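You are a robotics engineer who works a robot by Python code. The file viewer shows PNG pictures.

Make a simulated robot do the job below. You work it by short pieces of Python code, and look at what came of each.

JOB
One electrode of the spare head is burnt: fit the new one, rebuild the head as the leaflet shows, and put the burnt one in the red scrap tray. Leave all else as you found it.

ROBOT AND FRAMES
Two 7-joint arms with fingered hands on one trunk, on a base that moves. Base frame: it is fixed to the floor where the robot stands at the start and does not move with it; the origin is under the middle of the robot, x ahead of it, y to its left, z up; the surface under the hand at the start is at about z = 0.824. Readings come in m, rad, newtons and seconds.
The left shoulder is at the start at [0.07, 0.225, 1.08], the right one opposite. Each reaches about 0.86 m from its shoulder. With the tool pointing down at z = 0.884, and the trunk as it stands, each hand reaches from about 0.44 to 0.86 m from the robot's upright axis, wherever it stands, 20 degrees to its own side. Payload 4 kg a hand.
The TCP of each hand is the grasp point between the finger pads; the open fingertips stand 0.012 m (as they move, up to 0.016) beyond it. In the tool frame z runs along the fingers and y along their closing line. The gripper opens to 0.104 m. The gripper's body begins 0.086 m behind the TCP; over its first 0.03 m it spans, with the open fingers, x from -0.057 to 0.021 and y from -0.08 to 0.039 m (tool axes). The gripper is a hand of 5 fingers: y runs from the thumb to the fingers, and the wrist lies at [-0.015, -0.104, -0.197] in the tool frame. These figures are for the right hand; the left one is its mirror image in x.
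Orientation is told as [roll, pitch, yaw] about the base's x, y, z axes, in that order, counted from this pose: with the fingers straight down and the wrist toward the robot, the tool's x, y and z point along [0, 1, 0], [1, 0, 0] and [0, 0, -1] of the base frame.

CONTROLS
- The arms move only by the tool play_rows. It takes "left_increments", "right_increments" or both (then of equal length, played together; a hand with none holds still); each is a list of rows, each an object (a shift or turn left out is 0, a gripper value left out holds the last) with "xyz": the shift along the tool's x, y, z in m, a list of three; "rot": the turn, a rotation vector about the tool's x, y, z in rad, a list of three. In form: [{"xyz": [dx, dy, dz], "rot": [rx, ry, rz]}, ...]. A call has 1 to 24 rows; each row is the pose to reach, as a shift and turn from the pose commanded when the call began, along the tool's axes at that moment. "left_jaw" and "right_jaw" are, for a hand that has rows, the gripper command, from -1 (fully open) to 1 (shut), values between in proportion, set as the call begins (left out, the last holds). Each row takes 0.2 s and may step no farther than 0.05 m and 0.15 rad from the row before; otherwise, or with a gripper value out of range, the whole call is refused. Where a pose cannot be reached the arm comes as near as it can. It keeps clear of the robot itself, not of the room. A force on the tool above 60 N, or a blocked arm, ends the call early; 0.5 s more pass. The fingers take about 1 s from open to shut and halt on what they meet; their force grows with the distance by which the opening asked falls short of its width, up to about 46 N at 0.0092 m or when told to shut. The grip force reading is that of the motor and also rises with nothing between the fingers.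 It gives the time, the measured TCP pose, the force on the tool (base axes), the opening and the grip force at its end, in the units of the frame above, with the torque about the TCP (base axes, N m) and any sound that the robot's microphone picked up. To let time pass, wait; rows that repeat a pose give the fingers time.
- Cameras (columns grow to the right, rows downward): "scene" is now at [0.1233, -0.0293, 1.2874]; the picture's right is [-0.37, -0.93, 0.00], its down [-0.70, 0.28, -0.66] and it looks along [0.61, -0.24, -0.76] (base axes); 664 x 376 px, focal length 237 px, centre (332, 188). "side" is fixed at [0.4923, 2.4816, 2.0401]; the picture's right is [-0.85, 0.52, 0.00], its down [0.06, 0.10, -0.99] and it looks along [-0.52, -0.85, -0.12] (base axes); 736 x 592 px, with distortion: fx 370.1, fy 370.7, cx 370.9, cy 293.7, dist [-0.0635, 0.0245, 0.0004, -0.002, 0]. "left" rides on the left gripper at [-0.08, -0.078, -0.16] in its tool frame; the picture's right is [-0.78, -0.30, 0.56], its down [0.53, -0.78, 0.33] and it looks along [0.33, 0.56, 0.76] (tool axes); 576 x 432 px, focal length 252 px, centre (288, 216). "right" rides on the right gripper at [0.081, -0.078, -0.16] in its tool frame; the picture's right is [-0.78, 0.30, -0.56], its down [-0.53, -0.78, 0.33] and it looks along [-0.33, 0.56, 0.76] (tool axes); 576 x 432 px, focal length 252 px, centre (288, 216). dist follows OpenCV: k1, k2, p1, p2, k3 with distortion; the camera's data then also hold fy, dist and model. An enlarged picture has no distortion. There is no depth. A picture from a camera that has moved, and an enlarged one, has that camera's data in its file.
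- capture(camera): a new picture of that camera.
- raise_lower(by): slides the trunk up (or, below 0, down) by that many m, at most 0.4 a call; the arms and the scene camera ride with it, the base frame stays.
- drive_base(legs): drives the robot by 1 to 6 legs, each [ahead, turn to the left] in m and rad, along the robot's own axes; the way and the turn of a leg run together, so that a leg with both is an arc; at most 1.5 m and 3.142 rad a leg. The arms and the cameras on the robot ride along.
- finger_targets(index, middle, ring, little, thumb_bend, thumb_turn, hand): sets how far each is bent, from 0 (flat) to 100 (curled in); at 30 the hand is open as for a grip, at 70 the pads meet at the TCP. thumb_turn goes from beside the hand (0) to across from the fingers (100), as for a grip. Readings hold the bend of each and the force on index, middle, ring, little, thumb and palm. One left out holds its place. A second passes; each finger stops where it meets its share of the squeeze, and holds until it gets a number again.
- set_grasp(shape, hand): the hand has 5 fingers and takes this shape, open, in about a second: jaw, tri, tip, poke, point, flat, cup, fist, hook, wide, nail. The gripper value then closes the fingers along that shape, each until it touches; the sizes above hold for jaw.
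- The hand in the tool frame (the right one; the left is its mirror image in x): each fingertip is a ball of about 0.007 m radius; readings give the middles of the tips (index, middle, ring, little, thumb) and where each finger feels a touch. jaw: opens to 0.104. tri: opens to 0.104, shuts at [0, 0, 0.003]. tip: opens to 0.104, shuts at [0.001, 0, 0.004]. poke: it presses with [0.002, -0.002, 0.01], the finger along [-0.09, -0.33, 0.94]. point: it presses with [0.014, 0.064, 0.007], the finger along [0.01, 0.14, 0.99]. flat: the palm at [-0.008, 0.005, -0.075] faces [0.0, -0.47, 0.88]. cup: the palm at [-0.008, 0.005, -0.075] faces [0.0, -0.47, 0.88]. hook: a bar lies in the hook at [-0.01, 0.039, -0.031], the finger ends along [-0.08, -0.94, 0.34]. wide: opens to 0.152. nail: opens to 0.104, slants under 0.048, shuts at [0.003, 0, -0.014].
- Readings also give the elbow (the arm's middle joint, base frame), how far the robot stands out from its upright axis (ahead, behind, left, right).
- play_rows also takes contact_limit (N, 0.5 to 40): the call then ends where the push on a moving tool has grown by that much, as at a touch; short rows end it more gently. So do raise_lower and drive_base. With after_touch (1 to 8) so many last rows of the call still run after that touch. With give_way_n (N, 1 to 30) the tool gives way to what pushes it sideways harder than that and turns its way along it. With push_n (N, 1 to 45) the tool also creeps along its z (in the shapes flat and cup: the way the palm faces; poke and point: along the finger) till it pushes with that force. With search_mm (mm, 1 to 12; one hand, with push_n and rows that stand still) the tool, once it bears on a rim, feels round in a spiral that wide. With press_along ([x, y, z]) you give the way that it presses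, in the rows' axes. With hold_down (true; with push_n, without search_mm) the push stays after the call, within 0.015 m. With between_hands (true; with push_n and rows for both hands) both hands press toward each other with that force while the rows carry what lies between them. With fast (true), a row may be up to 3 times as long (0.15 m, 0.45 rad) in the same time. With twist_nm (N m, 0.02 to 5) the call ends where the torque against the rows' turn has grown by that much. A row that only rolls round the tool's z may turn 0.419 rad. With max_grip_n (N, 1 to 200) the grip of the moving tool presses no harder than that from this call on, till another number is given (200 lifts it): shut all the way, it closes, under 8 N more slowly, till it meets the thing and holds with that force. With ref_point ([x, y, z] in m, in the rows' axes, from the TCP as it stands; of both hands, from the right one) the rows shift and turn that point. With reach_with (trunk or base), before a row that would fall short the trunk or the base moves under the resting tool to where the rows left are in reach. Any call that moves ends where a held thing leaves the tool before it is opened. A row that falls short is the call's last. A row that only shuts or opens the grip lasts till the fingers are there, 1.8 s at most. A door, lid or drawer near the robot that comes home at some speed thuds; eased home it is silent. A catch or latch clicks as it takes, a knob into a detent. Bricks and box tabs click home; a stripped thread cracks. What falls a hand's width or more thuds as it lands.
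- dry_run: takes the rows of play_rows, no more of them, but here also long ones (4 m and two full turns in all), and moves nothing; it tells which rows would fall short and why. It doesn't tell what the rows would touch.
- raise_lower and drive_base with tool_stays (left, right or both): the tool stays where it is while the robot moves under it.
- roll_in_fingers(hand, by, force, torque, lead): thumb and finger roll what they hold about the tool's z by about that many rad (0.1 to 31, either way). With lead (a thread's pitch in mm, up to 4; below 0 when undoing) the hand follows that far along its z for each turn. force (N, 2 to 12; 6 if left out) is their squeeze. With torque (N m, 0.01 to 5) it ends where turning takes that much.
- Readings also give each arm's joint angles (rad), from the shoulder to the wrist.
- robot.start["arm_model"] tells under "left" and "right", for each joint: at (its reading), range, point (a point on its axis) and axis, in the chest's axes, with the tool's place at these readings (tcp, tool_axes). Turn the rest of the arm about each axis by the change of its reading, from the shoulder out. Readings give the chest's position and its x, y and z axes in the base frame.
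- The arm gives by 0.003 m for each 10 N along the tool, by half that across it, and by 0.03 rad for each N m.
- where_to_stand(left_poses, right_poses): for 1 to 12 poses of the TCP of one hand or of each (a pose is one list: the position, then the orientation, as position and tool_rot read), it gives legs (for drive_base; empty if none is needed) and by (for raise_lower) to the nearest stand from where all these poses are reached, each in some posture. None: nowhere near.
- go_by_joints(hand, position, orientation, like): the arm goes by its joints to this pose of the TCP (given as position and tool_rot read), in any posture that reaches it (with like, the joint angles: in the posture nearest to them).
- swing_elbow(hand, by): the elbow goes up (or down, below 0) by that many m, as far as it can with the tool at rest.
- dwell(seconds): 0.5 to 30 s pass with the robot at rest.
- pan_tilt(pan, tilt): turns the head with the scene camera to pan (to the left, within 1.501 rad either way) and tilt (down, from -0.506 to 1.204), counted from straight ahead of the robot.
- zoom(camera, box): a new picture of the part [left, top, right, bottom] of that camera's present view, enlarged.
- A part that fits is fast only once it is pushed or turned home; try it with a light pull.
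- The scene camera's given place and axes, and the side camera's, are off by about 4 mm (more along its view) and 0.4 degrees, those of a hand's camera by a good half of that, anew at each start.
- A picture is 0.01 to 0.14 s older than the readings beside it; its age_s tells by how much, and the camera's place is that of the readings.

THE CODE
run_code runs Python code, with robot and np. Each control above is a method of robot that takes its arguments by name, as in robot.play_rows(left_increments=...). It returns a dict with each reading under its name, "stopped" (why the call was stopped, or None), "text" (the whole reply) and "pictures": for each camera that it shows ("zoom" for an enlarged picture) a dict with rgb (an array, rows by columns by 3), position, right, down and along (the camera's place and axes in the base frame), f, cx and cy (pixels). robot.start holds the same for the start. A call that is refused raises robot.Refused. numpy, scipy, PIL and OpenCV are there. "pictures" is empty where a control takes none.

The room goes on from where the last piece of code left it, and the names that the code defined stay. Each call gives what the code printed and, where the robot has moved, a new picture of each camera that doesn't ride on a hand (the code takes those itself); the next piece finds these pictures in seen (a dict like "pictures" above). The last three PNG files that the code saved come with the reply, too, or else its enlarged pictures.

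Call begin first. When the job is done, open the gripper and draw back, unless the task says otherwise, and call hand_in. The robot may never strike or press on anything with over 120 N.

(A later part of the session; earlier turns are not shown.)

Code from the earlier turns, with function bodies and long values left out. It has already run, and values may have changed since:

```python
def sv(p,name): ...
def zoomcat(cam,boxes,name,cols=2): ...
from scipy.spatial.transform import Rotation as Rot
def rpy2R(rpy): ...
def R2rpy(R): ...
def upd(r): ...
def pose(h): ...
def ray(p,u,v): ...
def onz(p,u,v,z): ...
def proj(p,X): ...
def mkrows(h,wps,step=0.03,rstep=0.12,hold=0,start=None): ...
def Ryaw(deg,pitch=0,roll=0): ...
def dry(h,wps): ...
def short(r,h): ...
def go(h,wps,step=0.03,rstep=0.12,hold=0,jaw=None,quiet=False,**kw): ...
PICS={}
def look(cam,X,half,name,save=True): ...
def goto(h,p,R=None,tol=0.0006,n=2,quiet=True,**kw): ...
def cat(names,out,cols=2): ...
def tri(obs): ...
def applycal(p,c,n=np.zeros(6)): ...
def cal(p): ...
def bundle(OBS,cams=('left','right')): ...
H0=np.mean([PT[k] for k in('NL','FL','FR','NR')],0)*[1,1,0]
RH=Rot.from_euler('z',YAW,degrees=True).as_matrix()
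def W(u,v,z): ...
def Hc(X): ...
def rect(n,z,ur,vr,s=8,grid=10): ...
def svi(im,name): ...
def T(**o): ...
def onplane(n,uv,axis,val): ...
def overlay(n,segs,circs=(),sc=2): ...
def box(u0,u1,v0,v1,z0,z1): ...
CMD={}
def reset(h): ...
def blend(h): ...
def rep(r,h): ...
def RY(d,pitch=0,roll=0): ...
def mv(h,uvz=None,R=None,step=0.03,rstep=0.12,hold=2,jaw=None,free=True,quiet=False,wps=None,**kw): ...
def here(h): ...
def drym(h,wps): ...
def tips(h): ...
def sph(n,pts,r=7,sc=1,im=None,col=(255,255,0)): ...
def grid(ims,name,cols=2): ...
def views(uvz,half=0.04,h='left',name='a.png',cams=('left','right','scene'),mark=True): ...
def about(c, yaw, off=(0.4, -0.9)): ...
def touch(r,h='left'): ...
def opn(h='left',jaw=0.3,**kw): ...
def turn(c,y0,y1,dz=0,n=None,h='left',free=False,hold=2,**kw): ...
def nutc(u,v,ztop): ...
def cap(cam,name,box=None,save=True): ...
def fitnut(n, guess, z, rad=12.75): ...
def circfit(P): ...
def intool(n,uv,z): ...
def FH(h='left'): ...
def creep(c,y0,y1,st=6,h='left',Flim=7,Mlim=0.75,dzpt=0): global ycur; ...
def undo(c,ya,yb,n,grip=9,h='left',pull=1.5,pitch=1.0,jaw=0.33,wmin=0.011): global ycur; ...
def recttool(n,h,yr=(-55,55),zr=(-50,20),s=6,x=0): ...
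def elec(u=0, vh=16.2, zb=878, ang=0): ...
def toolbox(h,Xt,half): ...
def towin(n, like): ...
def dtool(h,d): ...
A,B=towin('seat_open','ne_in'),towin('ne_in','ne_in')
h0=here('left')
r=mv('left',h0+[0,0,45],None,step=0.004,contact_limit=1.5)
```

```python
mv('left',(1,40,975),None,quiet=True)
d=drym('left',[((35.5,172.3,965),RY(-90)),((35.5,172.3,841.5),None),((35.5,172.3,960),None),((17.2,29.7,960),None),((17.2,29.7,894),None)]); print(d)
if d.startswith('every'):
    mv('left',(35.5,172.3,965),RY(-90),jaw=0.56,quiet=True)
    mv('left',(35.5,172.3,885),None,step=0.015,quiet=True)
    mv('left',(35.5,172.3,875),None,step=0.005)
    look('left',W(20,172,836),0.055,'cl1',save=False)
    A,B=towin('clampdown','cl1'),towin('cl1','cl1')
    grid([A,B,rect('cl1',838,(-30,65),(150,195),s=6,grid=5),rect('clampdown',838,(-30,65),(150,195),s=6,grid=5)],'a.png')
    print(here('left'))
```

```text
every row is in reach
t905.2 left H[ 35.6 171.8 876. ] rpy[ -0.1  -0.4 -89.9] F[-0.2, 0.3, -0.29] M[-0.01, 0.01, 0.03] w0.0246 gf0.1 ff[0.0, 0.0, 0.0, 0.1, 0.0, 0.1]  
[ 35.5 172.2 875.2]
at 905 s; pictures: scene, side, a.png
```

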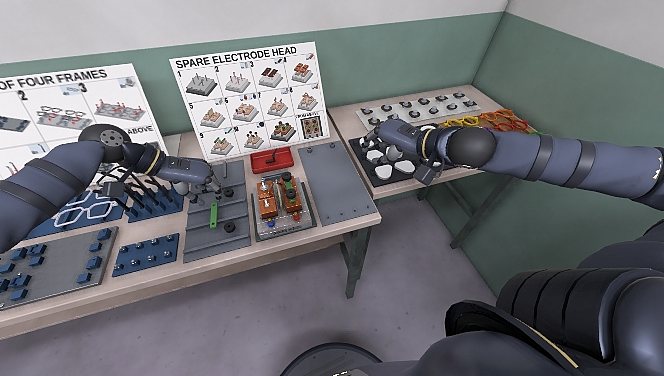

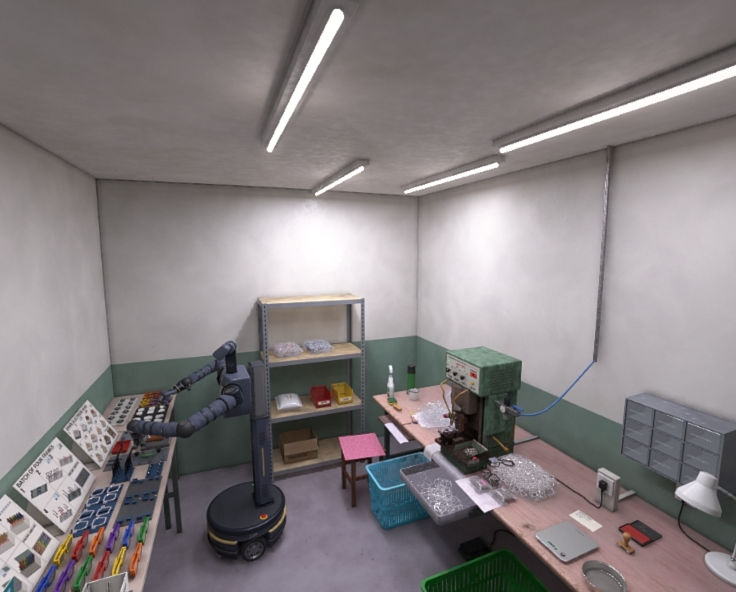

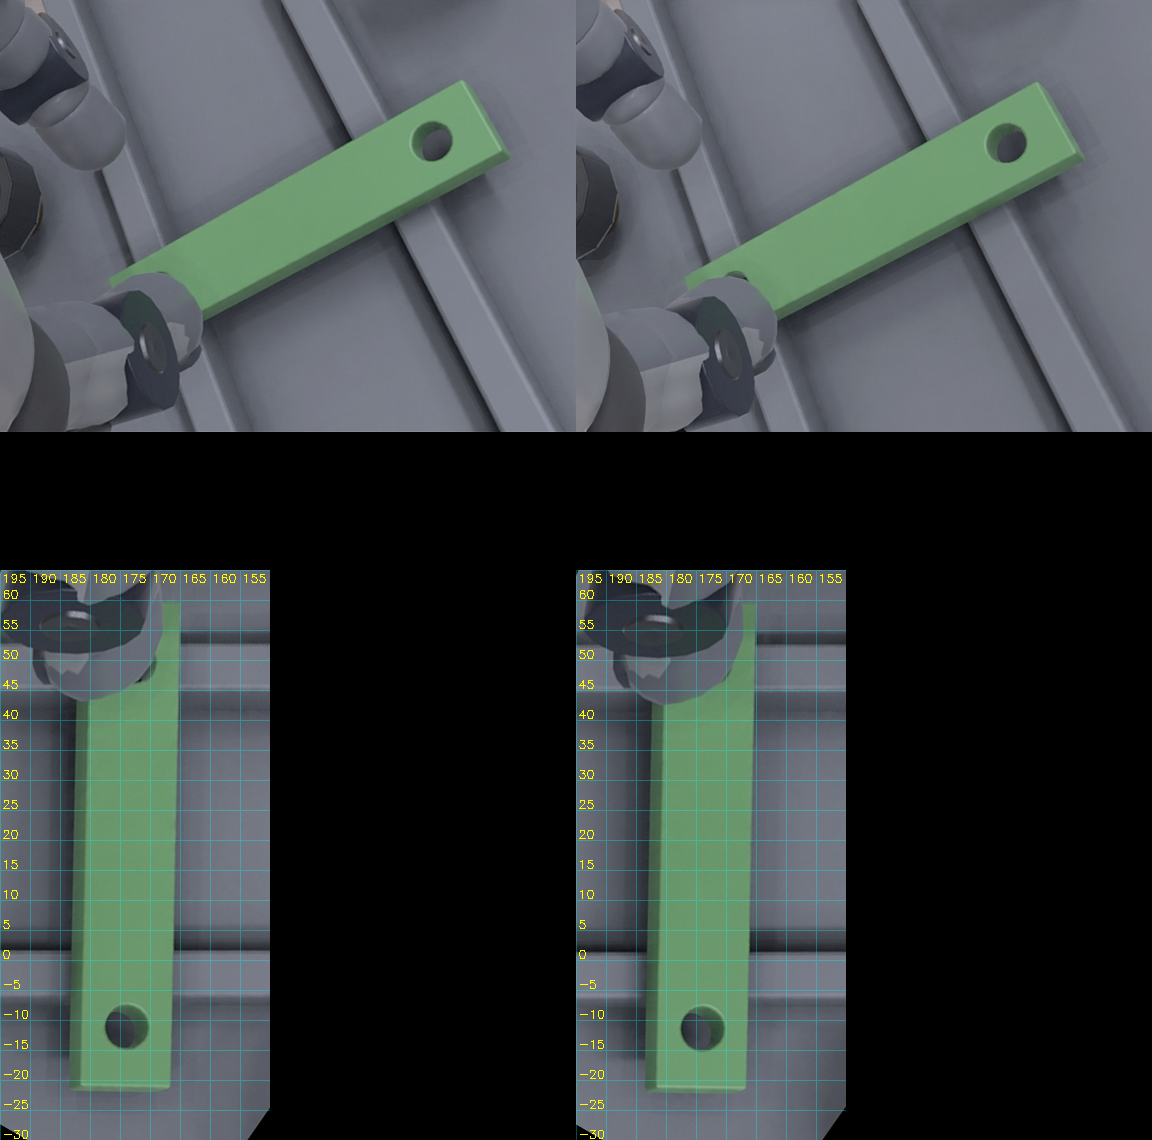

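```python
r=mv('left',(35.5,172.0,850),RY(-90.8),step=0.005,contact_limit=1.5,quiet=True)
r=mv('left',(35.5,172.0,841.7),None,step=0.0015,contact_limit=1.5)
if not r['stopped']:
    r=mv('left',None,None,jaw=1,max_grip_n=12,hold=6,free=False); print(touch(r))
    h0=here('left')
    mv('left',h0+[0,0,15],None,step=0.002,quiet=True)
    mv('left',h0+[0,0,115],None,step=0.012,quiet=True)
    mv('left',(17.2,29.7,955),RY(-90.2),step=0.02,quiet=True)
    r=mv('left',(17.2,29.7,930),None,step=0.006,contact_limit=2,quiet=True)
    r=mv('left',(17.2,29.7,920.9),None,step=0.002,contact_limit=1.5)
    look('left',W(0,31,912),0.055,'cl2',save=False)
    A,B=towin('clampfree','cl2'),towin('cl2','cl2')
    look('right',W(0,31,905),0.055,'a1',save=False); look('scene',W(0,31,905),0.07,'a2',save=False)
    grid([A,B,sph('a1',[]),sph('a2',[])],'a.png')
```

```text
t908.8 left H[ 36.4 172.4 841.1] rpy[  0.2   0.2 -91. ] F[-0.32, 0.39, 0.02] M[-0.01, 0.04, -0.01] w0.0246 gf0.1 ff[0.0, 0.1, 0.0, 0.0, 0.1, 0.1]  
t911.0 left H[ 36.4 172.4 841.1] rpy[  0.2   0.2 -91. ] F[0.13, 0.04, 0.28] M[-0.01, -0.03, 0.01] w0.0136 gf11.6 ff[9.6, 0.1, 0.0, 0.0, 9.6, 0.0]  
['left_touch: [[-0.0002, 0.0091, 0.003], -, -, -, [-0.0004, -0.0057, 0.0031]]']
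t920.8 left H[ 16.7  29.1 921.2] rpy[ -0.1  -0.2 -89.9] F[0.15, -0.46, -0.51] M[0.01, 0.0, -0.05] w0.0133 gf12.3 ff[9.9, 0.1, 0.0, 0.0, 10.0, 0.0]
at 921 s; pictures: scene, side, a.png
```

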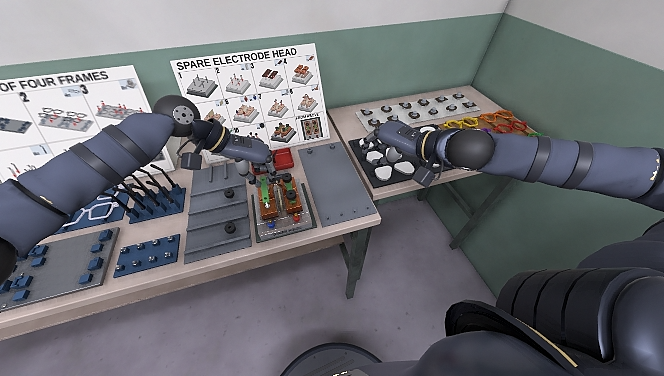

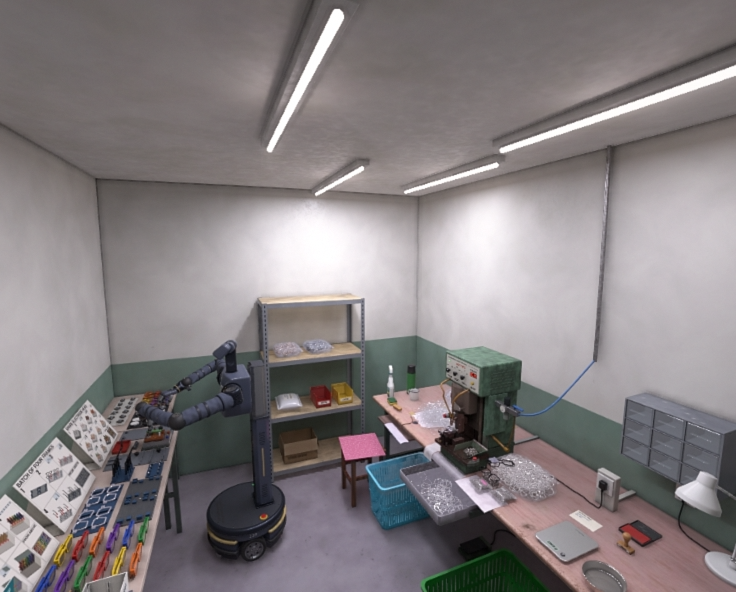

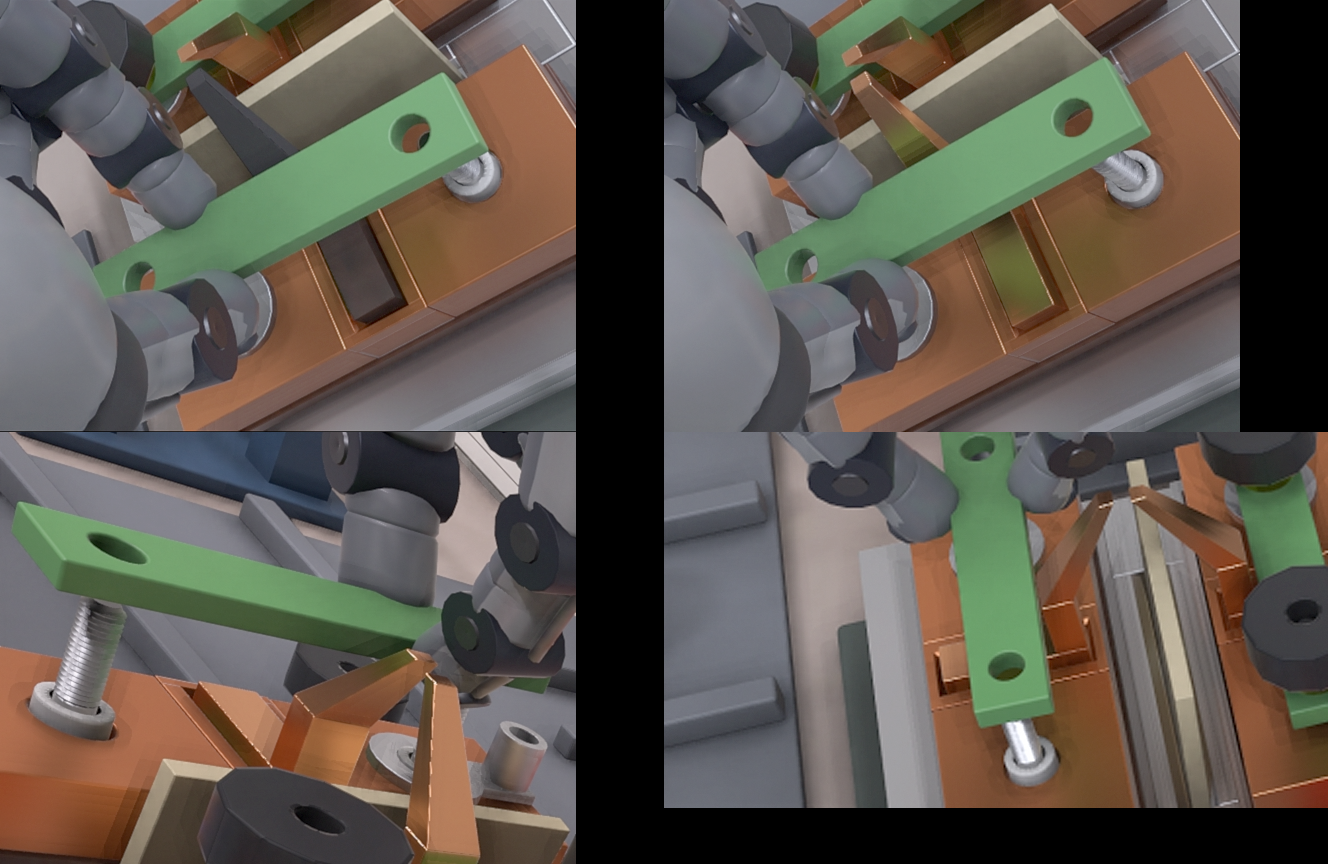

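```python
def TL(n,uv,z): return intool(n,uv,z)[:2]
n='cl2'
refN,refF=TL(n,(410,133),3.5),TL(n,(140,277),3.5); nowN,nowF=TL(n,(409,117),3.5),TL(n,(137,267),3.5)
dhead=(TL(n,(470,180),36)-TL(n,(472,175),36)+TL(n,(423,315),38)-TL(n,(427,308),38))/2
print(refN,refF,nowN,nowF,dhead)
dN,dF=refN+dhead-nowN,refF+dhead-nowF; print(dN,dF)
def rigid(pN,pF,dN,dF):
    a=pN-pF; b=a+dN-dF; th=np.arctan2(a[0]*b[1]-a[1]*b[0],a@b); Rm=np.array([[np.cos(th),-np.sin(th)],[np.sin(th),np.cos(th)]])
    m=(pN+pF)/2; t=m+(dN+dF)/2-Rm@m; return t,th
t,th=rigid(nowN,nowF,dN,dF); print(t,np.degrees(th))
Rn=CMD['left'][1]@Rot.from_rotvec([0,0,th]).as_matrix()
mv('left',here('left')+dtool('left',(*t,0)),Rn,free=False)
look('left',W(0,31,912),0.055,'cl3',save=False)
A,B=towin('clampfree','cl3'),towin('cl3','cl3')
mv('left',here('left')+[0,0,-3.5],None,free=False,step=0.001,contact_limit=1.2)
look('right',W(-28,31,905),0.025,'a1',save=False); look('scene',W(0,31,905),0.07,'a2',save=False)
grid([A,B,sph('a1',[]),sph('a2',[])],'a.png')
```

```text
[-46.84231911  -1.92756731] [14.35086271  1.3064685 ] [-48.01163666   0.81393654] [14.32477176  3.51775092] [ 1.09670188 -0.77675101]
[ 2.26601943 -3.51825487] [ 1.12279283 -2.98803343]
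[ 1.71412719 -3.09382715] 0.5416225654224134
t921.5 left H[ 19.6  34.  921.2] rpy[ -0.3  -0.2 -90.5] F[-0.23, 0.21, -0.07] M[-0.03, 0.0, 0.02] w0.0133 gf11.8 ff[9.8, 0.0, 0.0, 0.0, 9.9, 0.0]  
t922.9 left H[ 19.1  32.8 916.6] rpy[ -0.2  -0.2 -90.4] F[-0.4, -0.04, 0.29] M[-0.03, -0.03, -0.04] w0.0133 gf12.6 ff[9.9, 0.0, 0.0, 0.0, 10.0, 0.1]
at 923 s; pictures: scene, side, a.png
```

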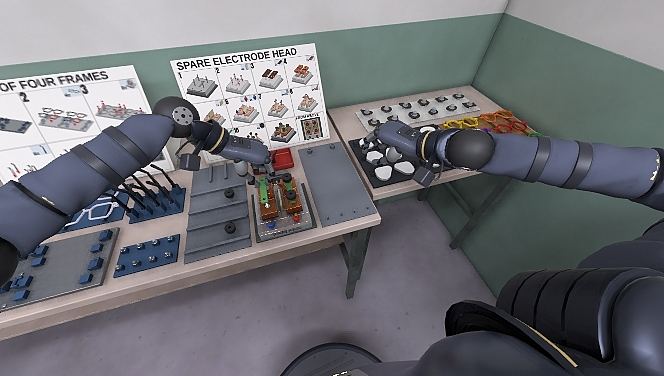

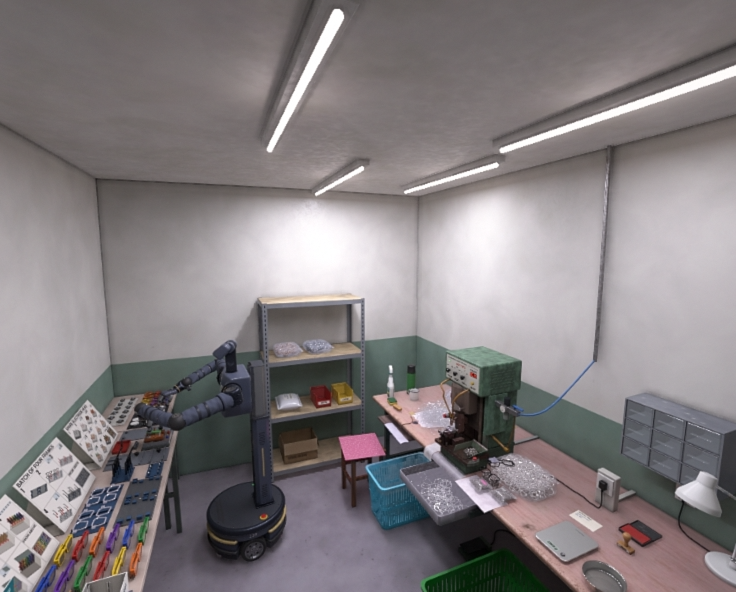

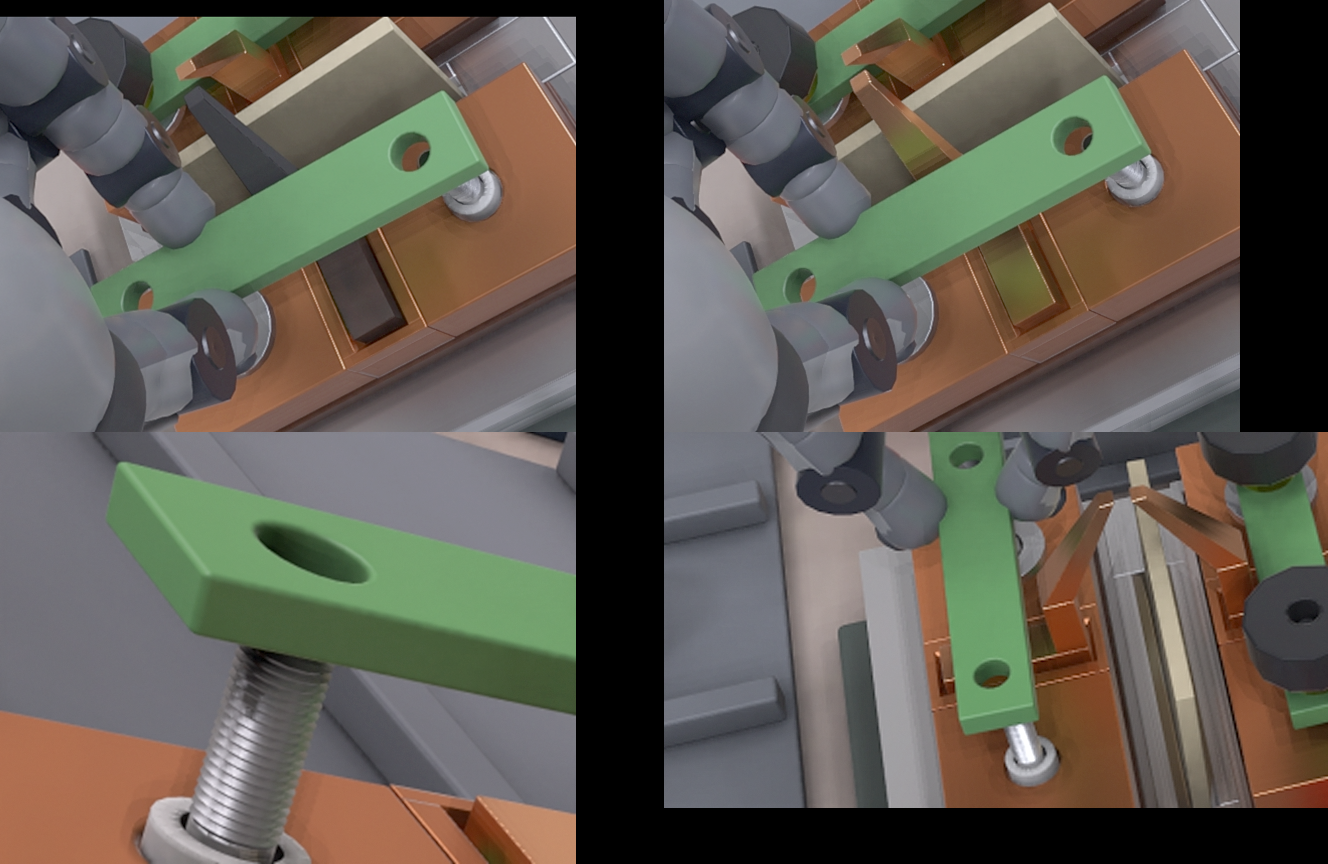

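```python
mv('left',here('left')+[0,0,8],None,free=False,step=0.002)
look('left',W(-28,31,905),0.03,'m1',save=False); look('right',W(-28,31,903),0.032,'m2',save=False); look('scene',W(-28,31,900),0.05,'m3',save=False); look('scene',W(28,31,915),0.05,'m4',save=False)
grid([sph(n,[]) for n in('m1','m2','m3','m4')],'a.png')
look('left',W(28,31,918),0.03,'m5',save=False); look('right',W(28,31,905),0.035,'m6',save=False)
grid([sph(n,[]) for n in('m5','m6')],'b.png')
```

```text
t924.2 left H[ 18.1  33.3 925.9] rpy[ -0.2  -0.2 -90.4] F[0.05, -0.03, 0.13] M[-0.03, 0.01, -0.02] w0.0133 gf11.8 ff[9.9, 0.0, 0.0, 0.0, 10.0, 0.0]
at 924 s; pictures: scene, side, a.png, b.png
```

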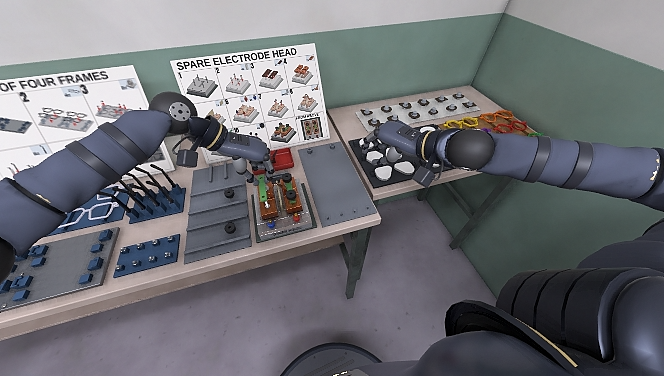

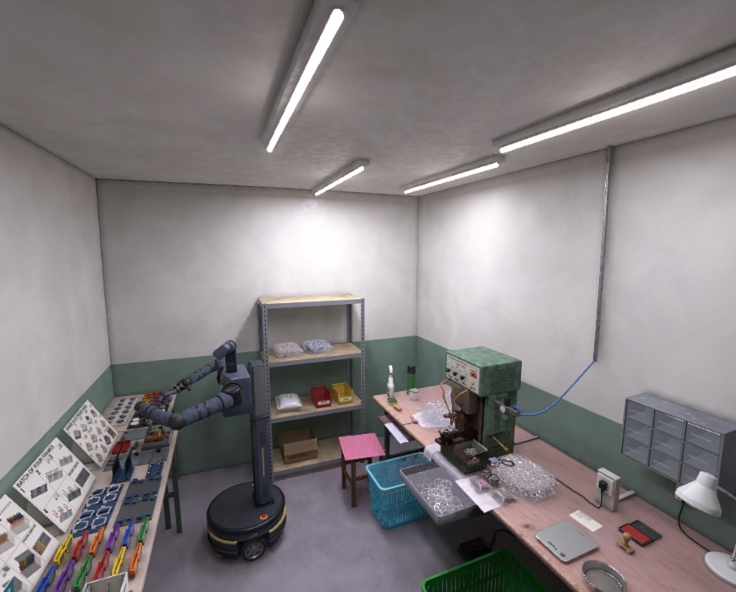

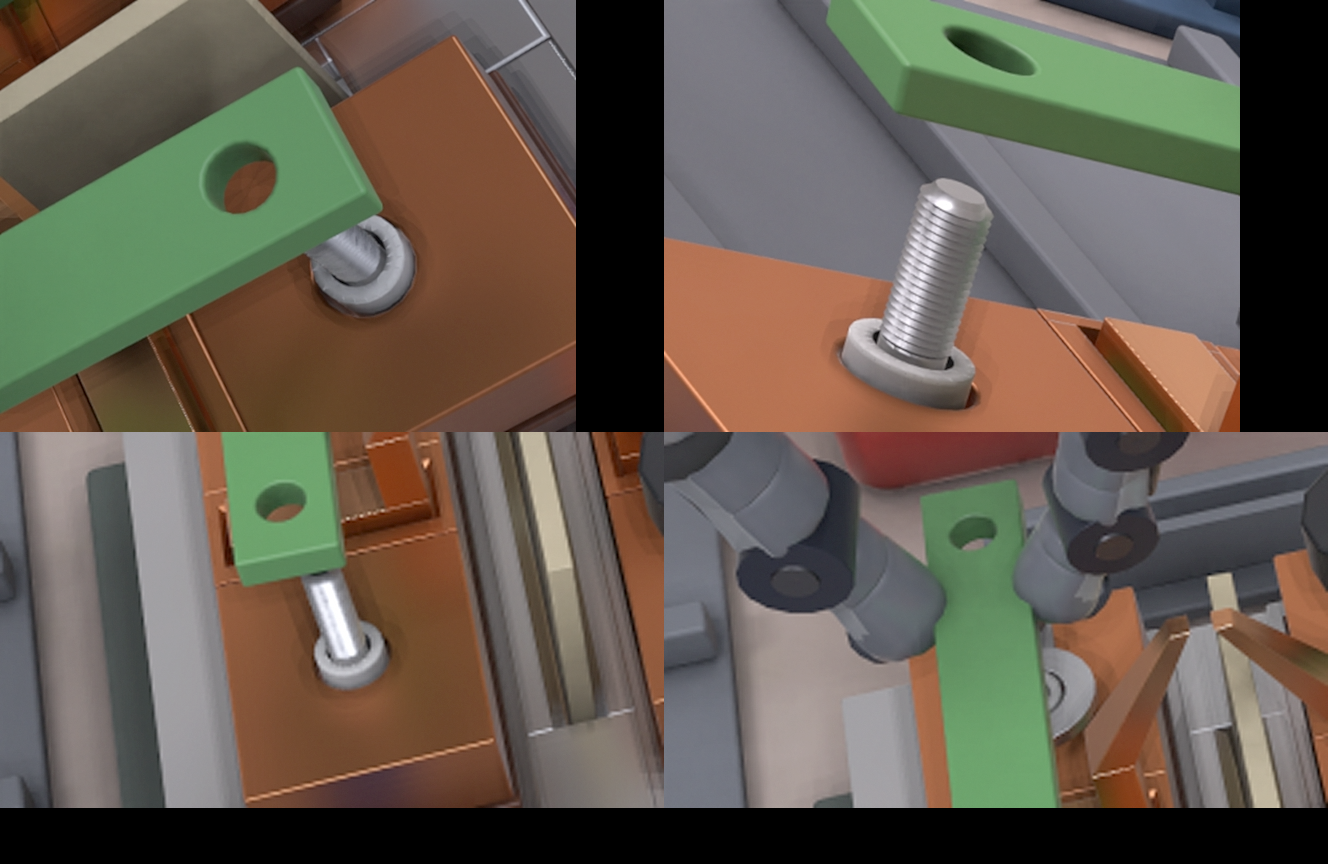

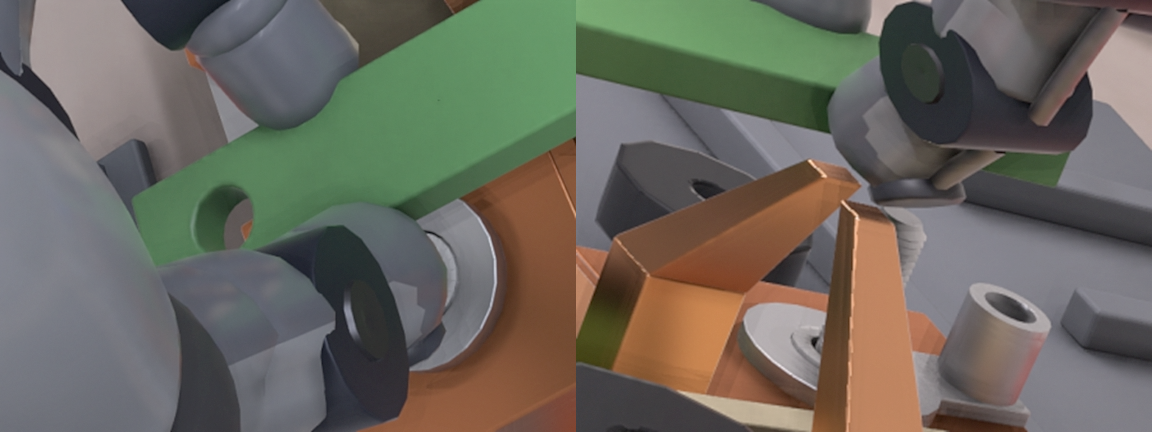

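```python
def hray(n,uv):
    o,d=ray(cal(PICS[n]),*uv); return RH.T@(o-H0)*1000,RH.T@d
def shift_for(n,uv,X):
    o,d=hray(n,uv); w=np.array(X)-o; return w-(w@d)*d
def tri2(rays):
    A=np.zeros((3,3));b=np.zeros(3)
    for o,d in rays: M=np.eye(3)-np.outer(d,d);A+=M;b+=M@o
    X=np.linalg.solve(A,b); return X.round(2),[round(float(np.linalg.norm((np.eye(3)-np.outer(d,d))@(X-o))),2) for o,d in rays]
SL=(-30.1,31.1,885.5)
sh=dict(left=shift_for('m1',(358,259),SL),right=shift_for('m2',(247,349),SL),scene=shift_for('m3',(349,217),SL)); print(sh)
def sr(n,uv):
    o,d=hray(n,uv); return o+sh[PICS[n]['cam']],d
N,e=tri2([sr('m1',(239,177)),sr('m2',(326,50)),sr('m3',(281,69))]); print('near hole',N,e)
F,e=tri2([sr('m5',(223,220)),sr('m4',(308,100))]); print('far hole',F,e,np.linalg.norm(F-N))
o,d=sr('m2',(293,192)); print('stud top',o+d*(31.1-o[1])/d[1]); print(here('left'))
```

```text
{'left': array([-0.74815312,  0.07469352, -0.14996598]), 'right': array([-0.60646127,  1.23385057,  1.42053021]), 'scene': array([-4.62049352,  0.78482514, -3.65589993])}
near hole [-30.02  33.06 922.45] [0.26, 0.17, 0.33]
far hole [ 29.48  31.49 925.71] [0.35, 0.35] 59.609919476543496
stud top [-30.20129058  31.1        906.05602621]
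[ 18.8  32.7 925.4]
at 924 s; pictures: none, as the robot has not moved
```

```python
Rn=Rot.from_euler('z',1.6,degrees=True).as_matrix()@CMD['left'][1]
mv('left',here('left')+[0.2,-0.6,-5],Rn,free=False,step=0.002)
look('left',W(-28,31,905),0.03,'m1',save=False); look('right',W(-28,31,903),0.032,'m2',save=False); look('scene',W(-28,31,900),0.05,'m3',save=False)
h0=here('left')
r=mv('left',h0+[0,0,-11],None,free=False,step=0.0006,contact_limit=1.3)
look('scene',W(0,31,905),0.06,'m4',save=False)
grid([sph(n,[]) for n in('m1','m2','m3','m4')],'a.png')
look('left',W(0,31,905),0.05,'m5',save=False); look('right',W(0,31,900),0.05,'m6',save=False)
grid([sph(n,[]) for n in('m5','m6')],'b.png')
```

```text
t925.3 left H[ 19.   32.6 920.7] rpy[ -0.2  -0.2 -89. ] F[-0.02, -0.01, -0.13] M[0.01, 0.01, 0.02] w0.0133 gf12.1 ff[9.9, 0.0, 0.1, 0.0, 10.0, 0.0]  
t929.8 left H[ 18.5  31.8 910.1] rpy[ -0.2  -0.2 -89.1] F[-0.6, 0.9, 0.2] M[0.03, -0.02, -0.01] w0.0132 gf11.4 ff[9.7, 0.1, 0.0, 0.0, 10.2, 0.0] stopped in row 20 (left hand): the force on the tool changed by as much as was asked; the commanded pose now lies on the row's line, as far along as the tool got ["stopped in row 20 (left hand): the force on the tool changed by as much as was asked; the commanded pose now lies on the row's line, as far along as the tool got"]
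at 930 s; pictures: scene, side, a.png, b.png
```

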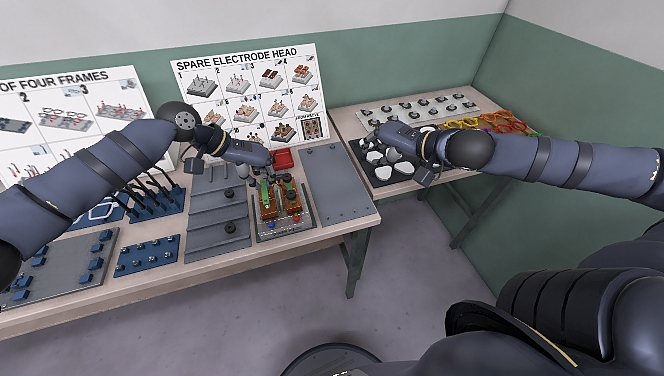

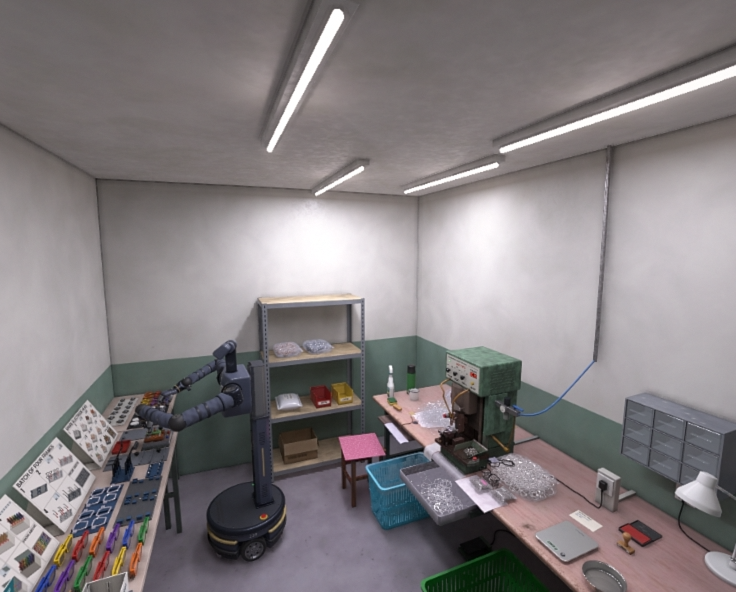

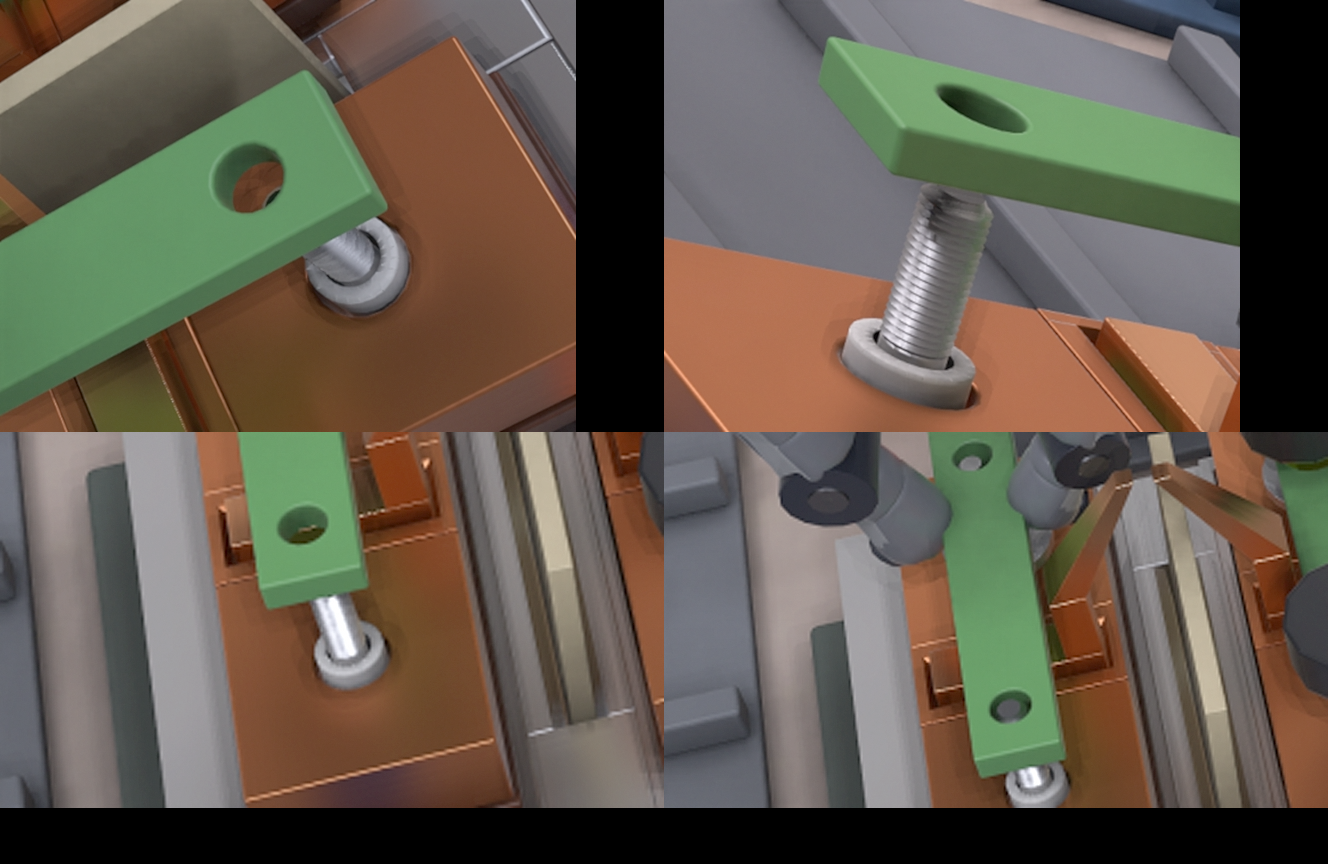

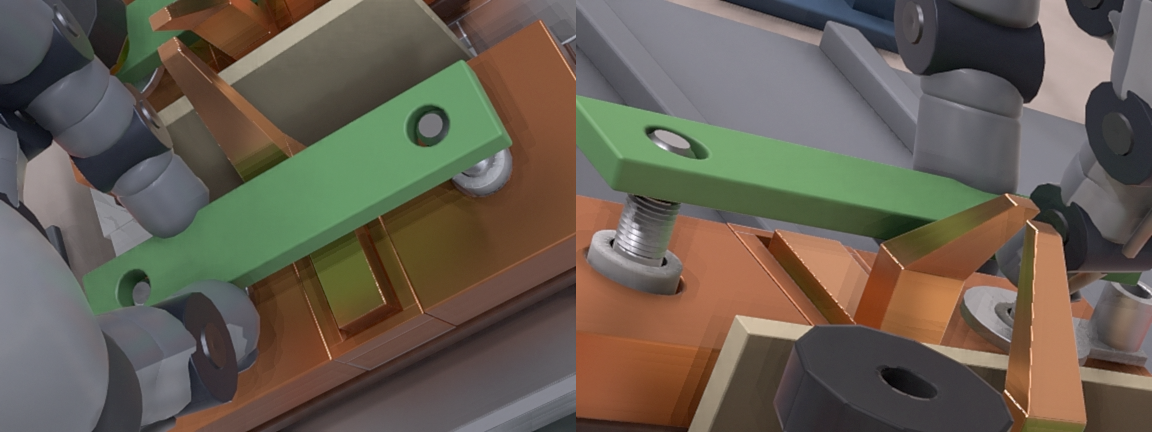

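```python
h0=here('left')
r=mv('left',(h0[0],h0[1],899),None,free=False,step=0.0008,contact_limit=2)
if not r['stopped']: r=mv('left',(h0[0],h0[1],892),None,free=False,step=0.0005,contact_limit=2)
r=mv('left',None,None,hold=4,free=False); print(touch(r))
look('left',W(0,31,890),0.05,'m5',save=False); look('right',W(0,31,892),0.05,'m6',save=False);look('scene',W(0,31,892),0.06,'m4',save=False)
grid([sph(n,[]) for n in('m5','m6','m4')],'b.png')
```

```text
t933.1 left H[ 20.   32.8 898.2] rpy[ -0.2  -0.2 -89. ] F[0.24, 0.62, 0.31] M[-0.01, 0.03, -0.02] w0.0127 gf12.0 ff[9.7, 0.0, 0.0, 0.0, 9.9, 0.0]  
t936.0 left H[ 18.1  32.7 894.3] rpy[ -0.2  -0.2 -89.1] F[0.2, 0.2, 0.4] M[0.0, -0.02, 0.01] w0.0137 gf11.9 ff[10.0, 0.0, 0.0, 0.0, 10.1, 0.1] stopped in row 12 (left hand): the force on the tool changed by as much as was asked; the commanded pose now lies on the row's line, as far along as the tool got ["stopped in row 12 (left hand): the force on the tool changed by as much as was asked; the commanded pose now lies on the row's line, as far along as the tool got"]
t937.1 left H[ 18.1  32.7 894.3] rpy[ -0.2  -0.2 -89.1] F[0.15, -0.26, -0.05] M[0.02, 0.0, -0.07] w0.0137 gf12.6 ff[10.1, 0.1, 0.0, 0.1, 10.2, 0.0]  
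['left_touch: [[-0.0004, 0.0084, 0.002], -, -, -, [-0.0012, -0.0064, 0.0021]]']
at 937 s; pictures: scene, side, b.png
```

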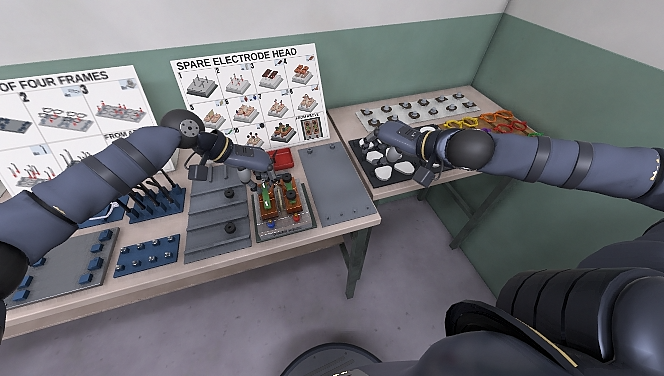

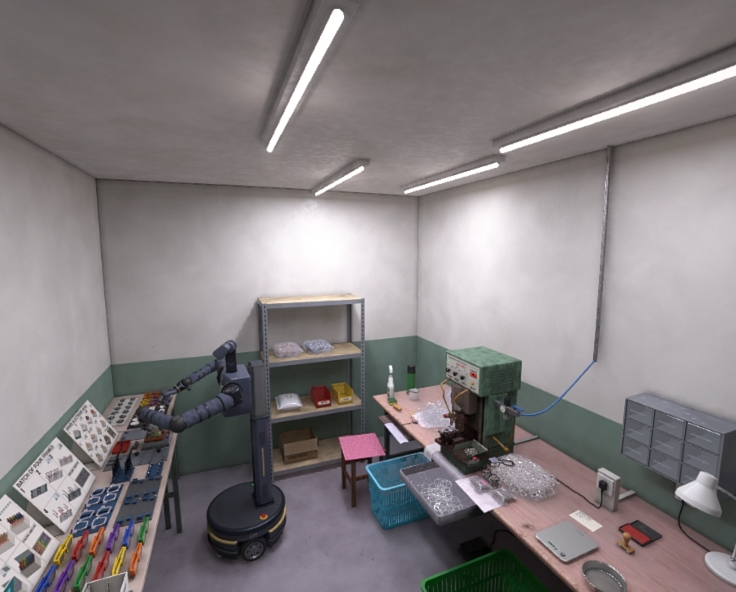

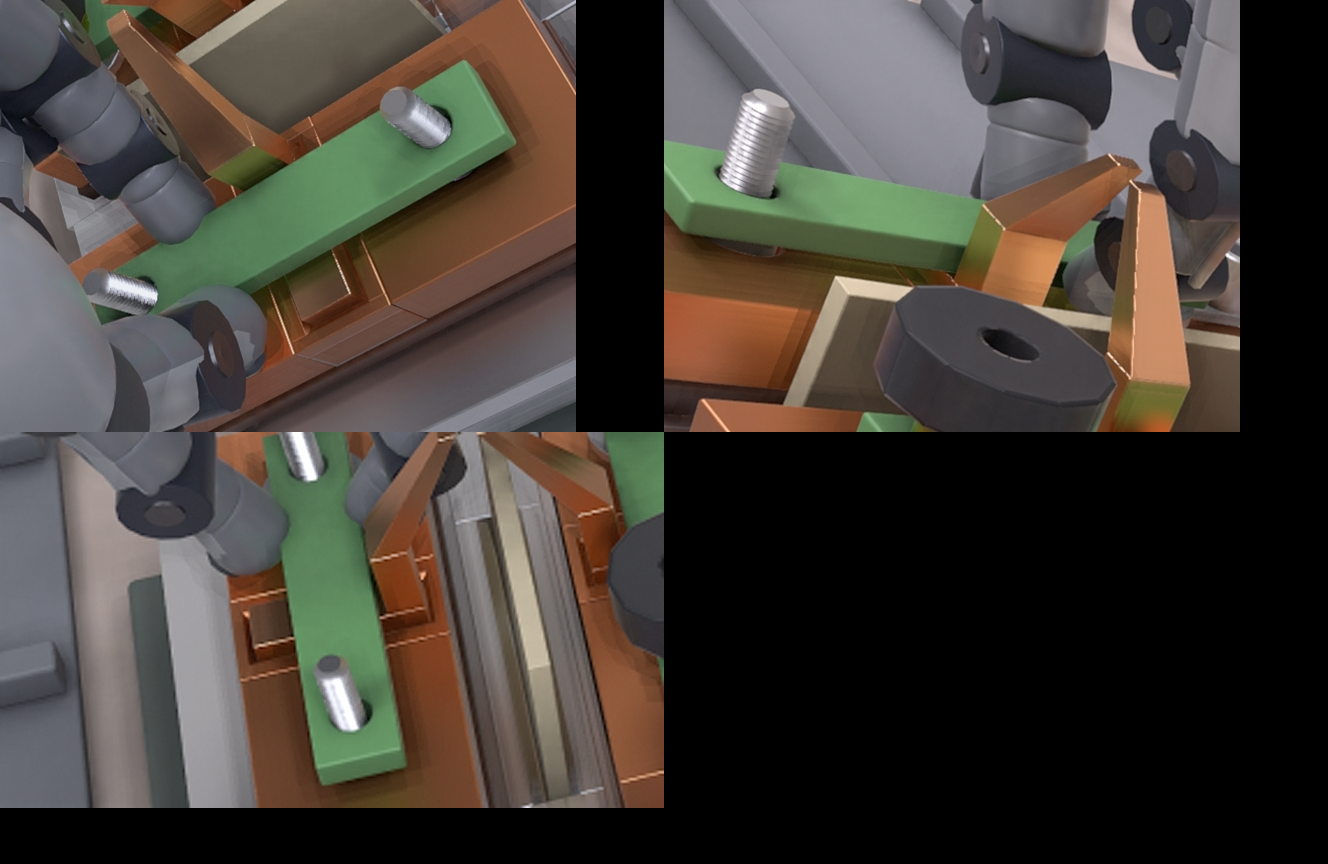

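```python
mv('left',None,None,jaw=0.75,hold=3,free=False,quiet=True)
mv('left',None,None,jaw=0.63,hold=3,free=False)
h0=here('left'); r=mv('left',h0+[0,0,16],None,step=0.002,contact_limit=2,quiet=True)
r=mv('left',h0+[0,0,70],None,step=0.008,quiet=True)
mv('left',(20,90,975),RY(-60),quiet=True)
look('right',W(0,31,892),0.06,'m6',save=False);look('scene',W(0,0,892),0.08,'m4',save=False); look('left',W(0,20,892),0.07,'m5',save=False)
grid([sph(n,[]) for n in('m5','m6','m4')],'b.png')
upd(robot.set_grasp(shape='tri',hand='left'))
print(drym('left',[((-30,31,960),RY(17)),((-30,31,911),None),((-30,31,911),RY(42)),((-30,31,911),RY(68))]))
print(drym('left',[((30,31,960),RY(-11)),((30,31,911),None),((30,31,911),RY(-40)),((30,31,911),RY(-66))]))
```

```text
t939.9 left H[ 18.1  32.6 894.8] rpy[ -0.2  -0.2 -89.1] F[0.28, -0.12, 0.34] M[0.03, -0.06, -0.02] w0.0189 gf6.1 ff[7.1, 0.0, 0.0, 0.0, 7.1, 0.0]  
t941.5 left H[ 19.8  32.7 901.4] rpy[ -0.2  -0.2 -89.1] F[-0.1, 0.5, -0.5] M[0.02, -0.02, -0.02] w0.0196 gf0.0 ff[0.0, 0.0, 0.0, 0.0, 0.1, 0.0] stopped in row 6 (left hand): the held thing left the tool; the commanded pose is now the measured one ['stopped in row 6 (left hand): the held thing left the tool; the commanded pose is now the measured one']
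every row is in reach
every row is in reach
at 946 s; pictures: scene, side, b.png
```

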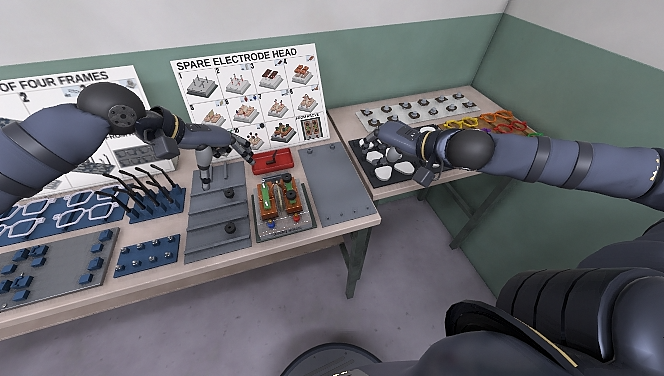

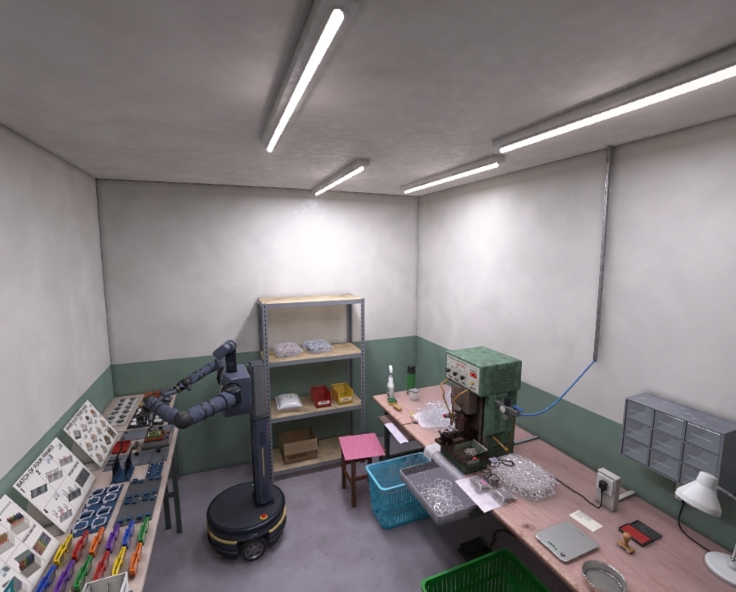

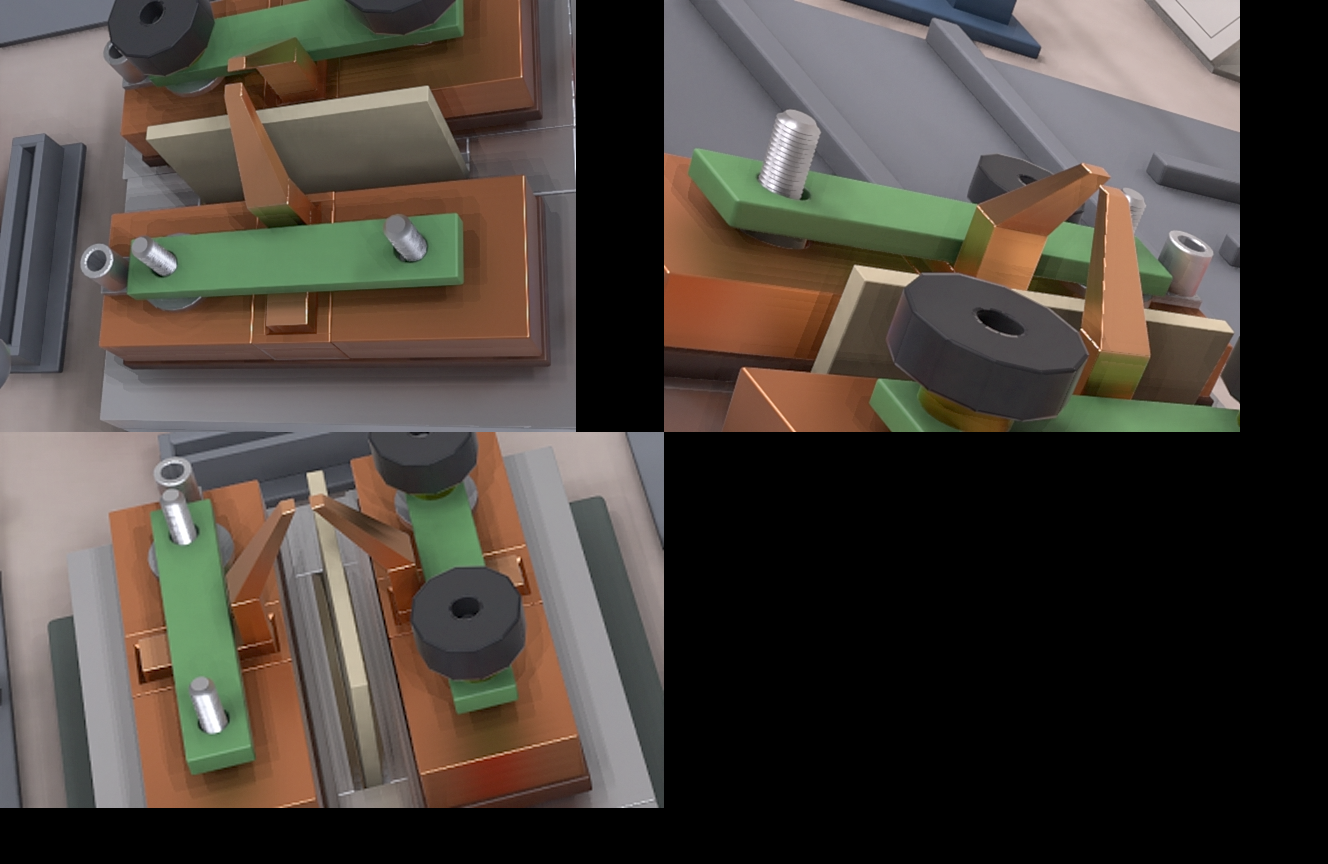

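```python
mv('left',(84,135.3,960),RY(-60),jaw=0.25,quiet=True)
mv('left',(84,135.3,885),None,step=0.015,quiet=True)
mv('left',(84,135.3,875),None,step=0.005)
look('left',W(85,135,838),0.04,'nb1',save=False)
A,B=towin('nutB','nb1'),towin('nb1','nb1')
r=mv('left',(84,135.3,843),None,step=0.003,contact_limit=1.5)
cap('left','nb2',toolbox('left',(0,0,2),0.03),save=False)
grid([A,B,sph('nb2',tips('left')[[0,1,4]])],'a.png')
```

```text
t950.4 left H[ 83.5 135.6 874.3] rpy[ -0.1   0.  -60.1] F[-0.06, 0.06, -0.1] M[0.04, -0.04, -0.02] w0.0385 gf0.0 ff[0.1, 0.1, 0.0, 0.1, 0.1, 0.0]  
t953.2 left H[ 85.  135.5 841.2] rpy[ -0.1  -0.1 -60.1] F[-0.06, 0.13, -0.47] M[0.05, 0.02, 0.02] w0.0385 gf0.1 ff[0.0, 0.0, 0.0, 0.0, 0.0, 0.1]
at 953 s; pictures: scene, side, a.png
```

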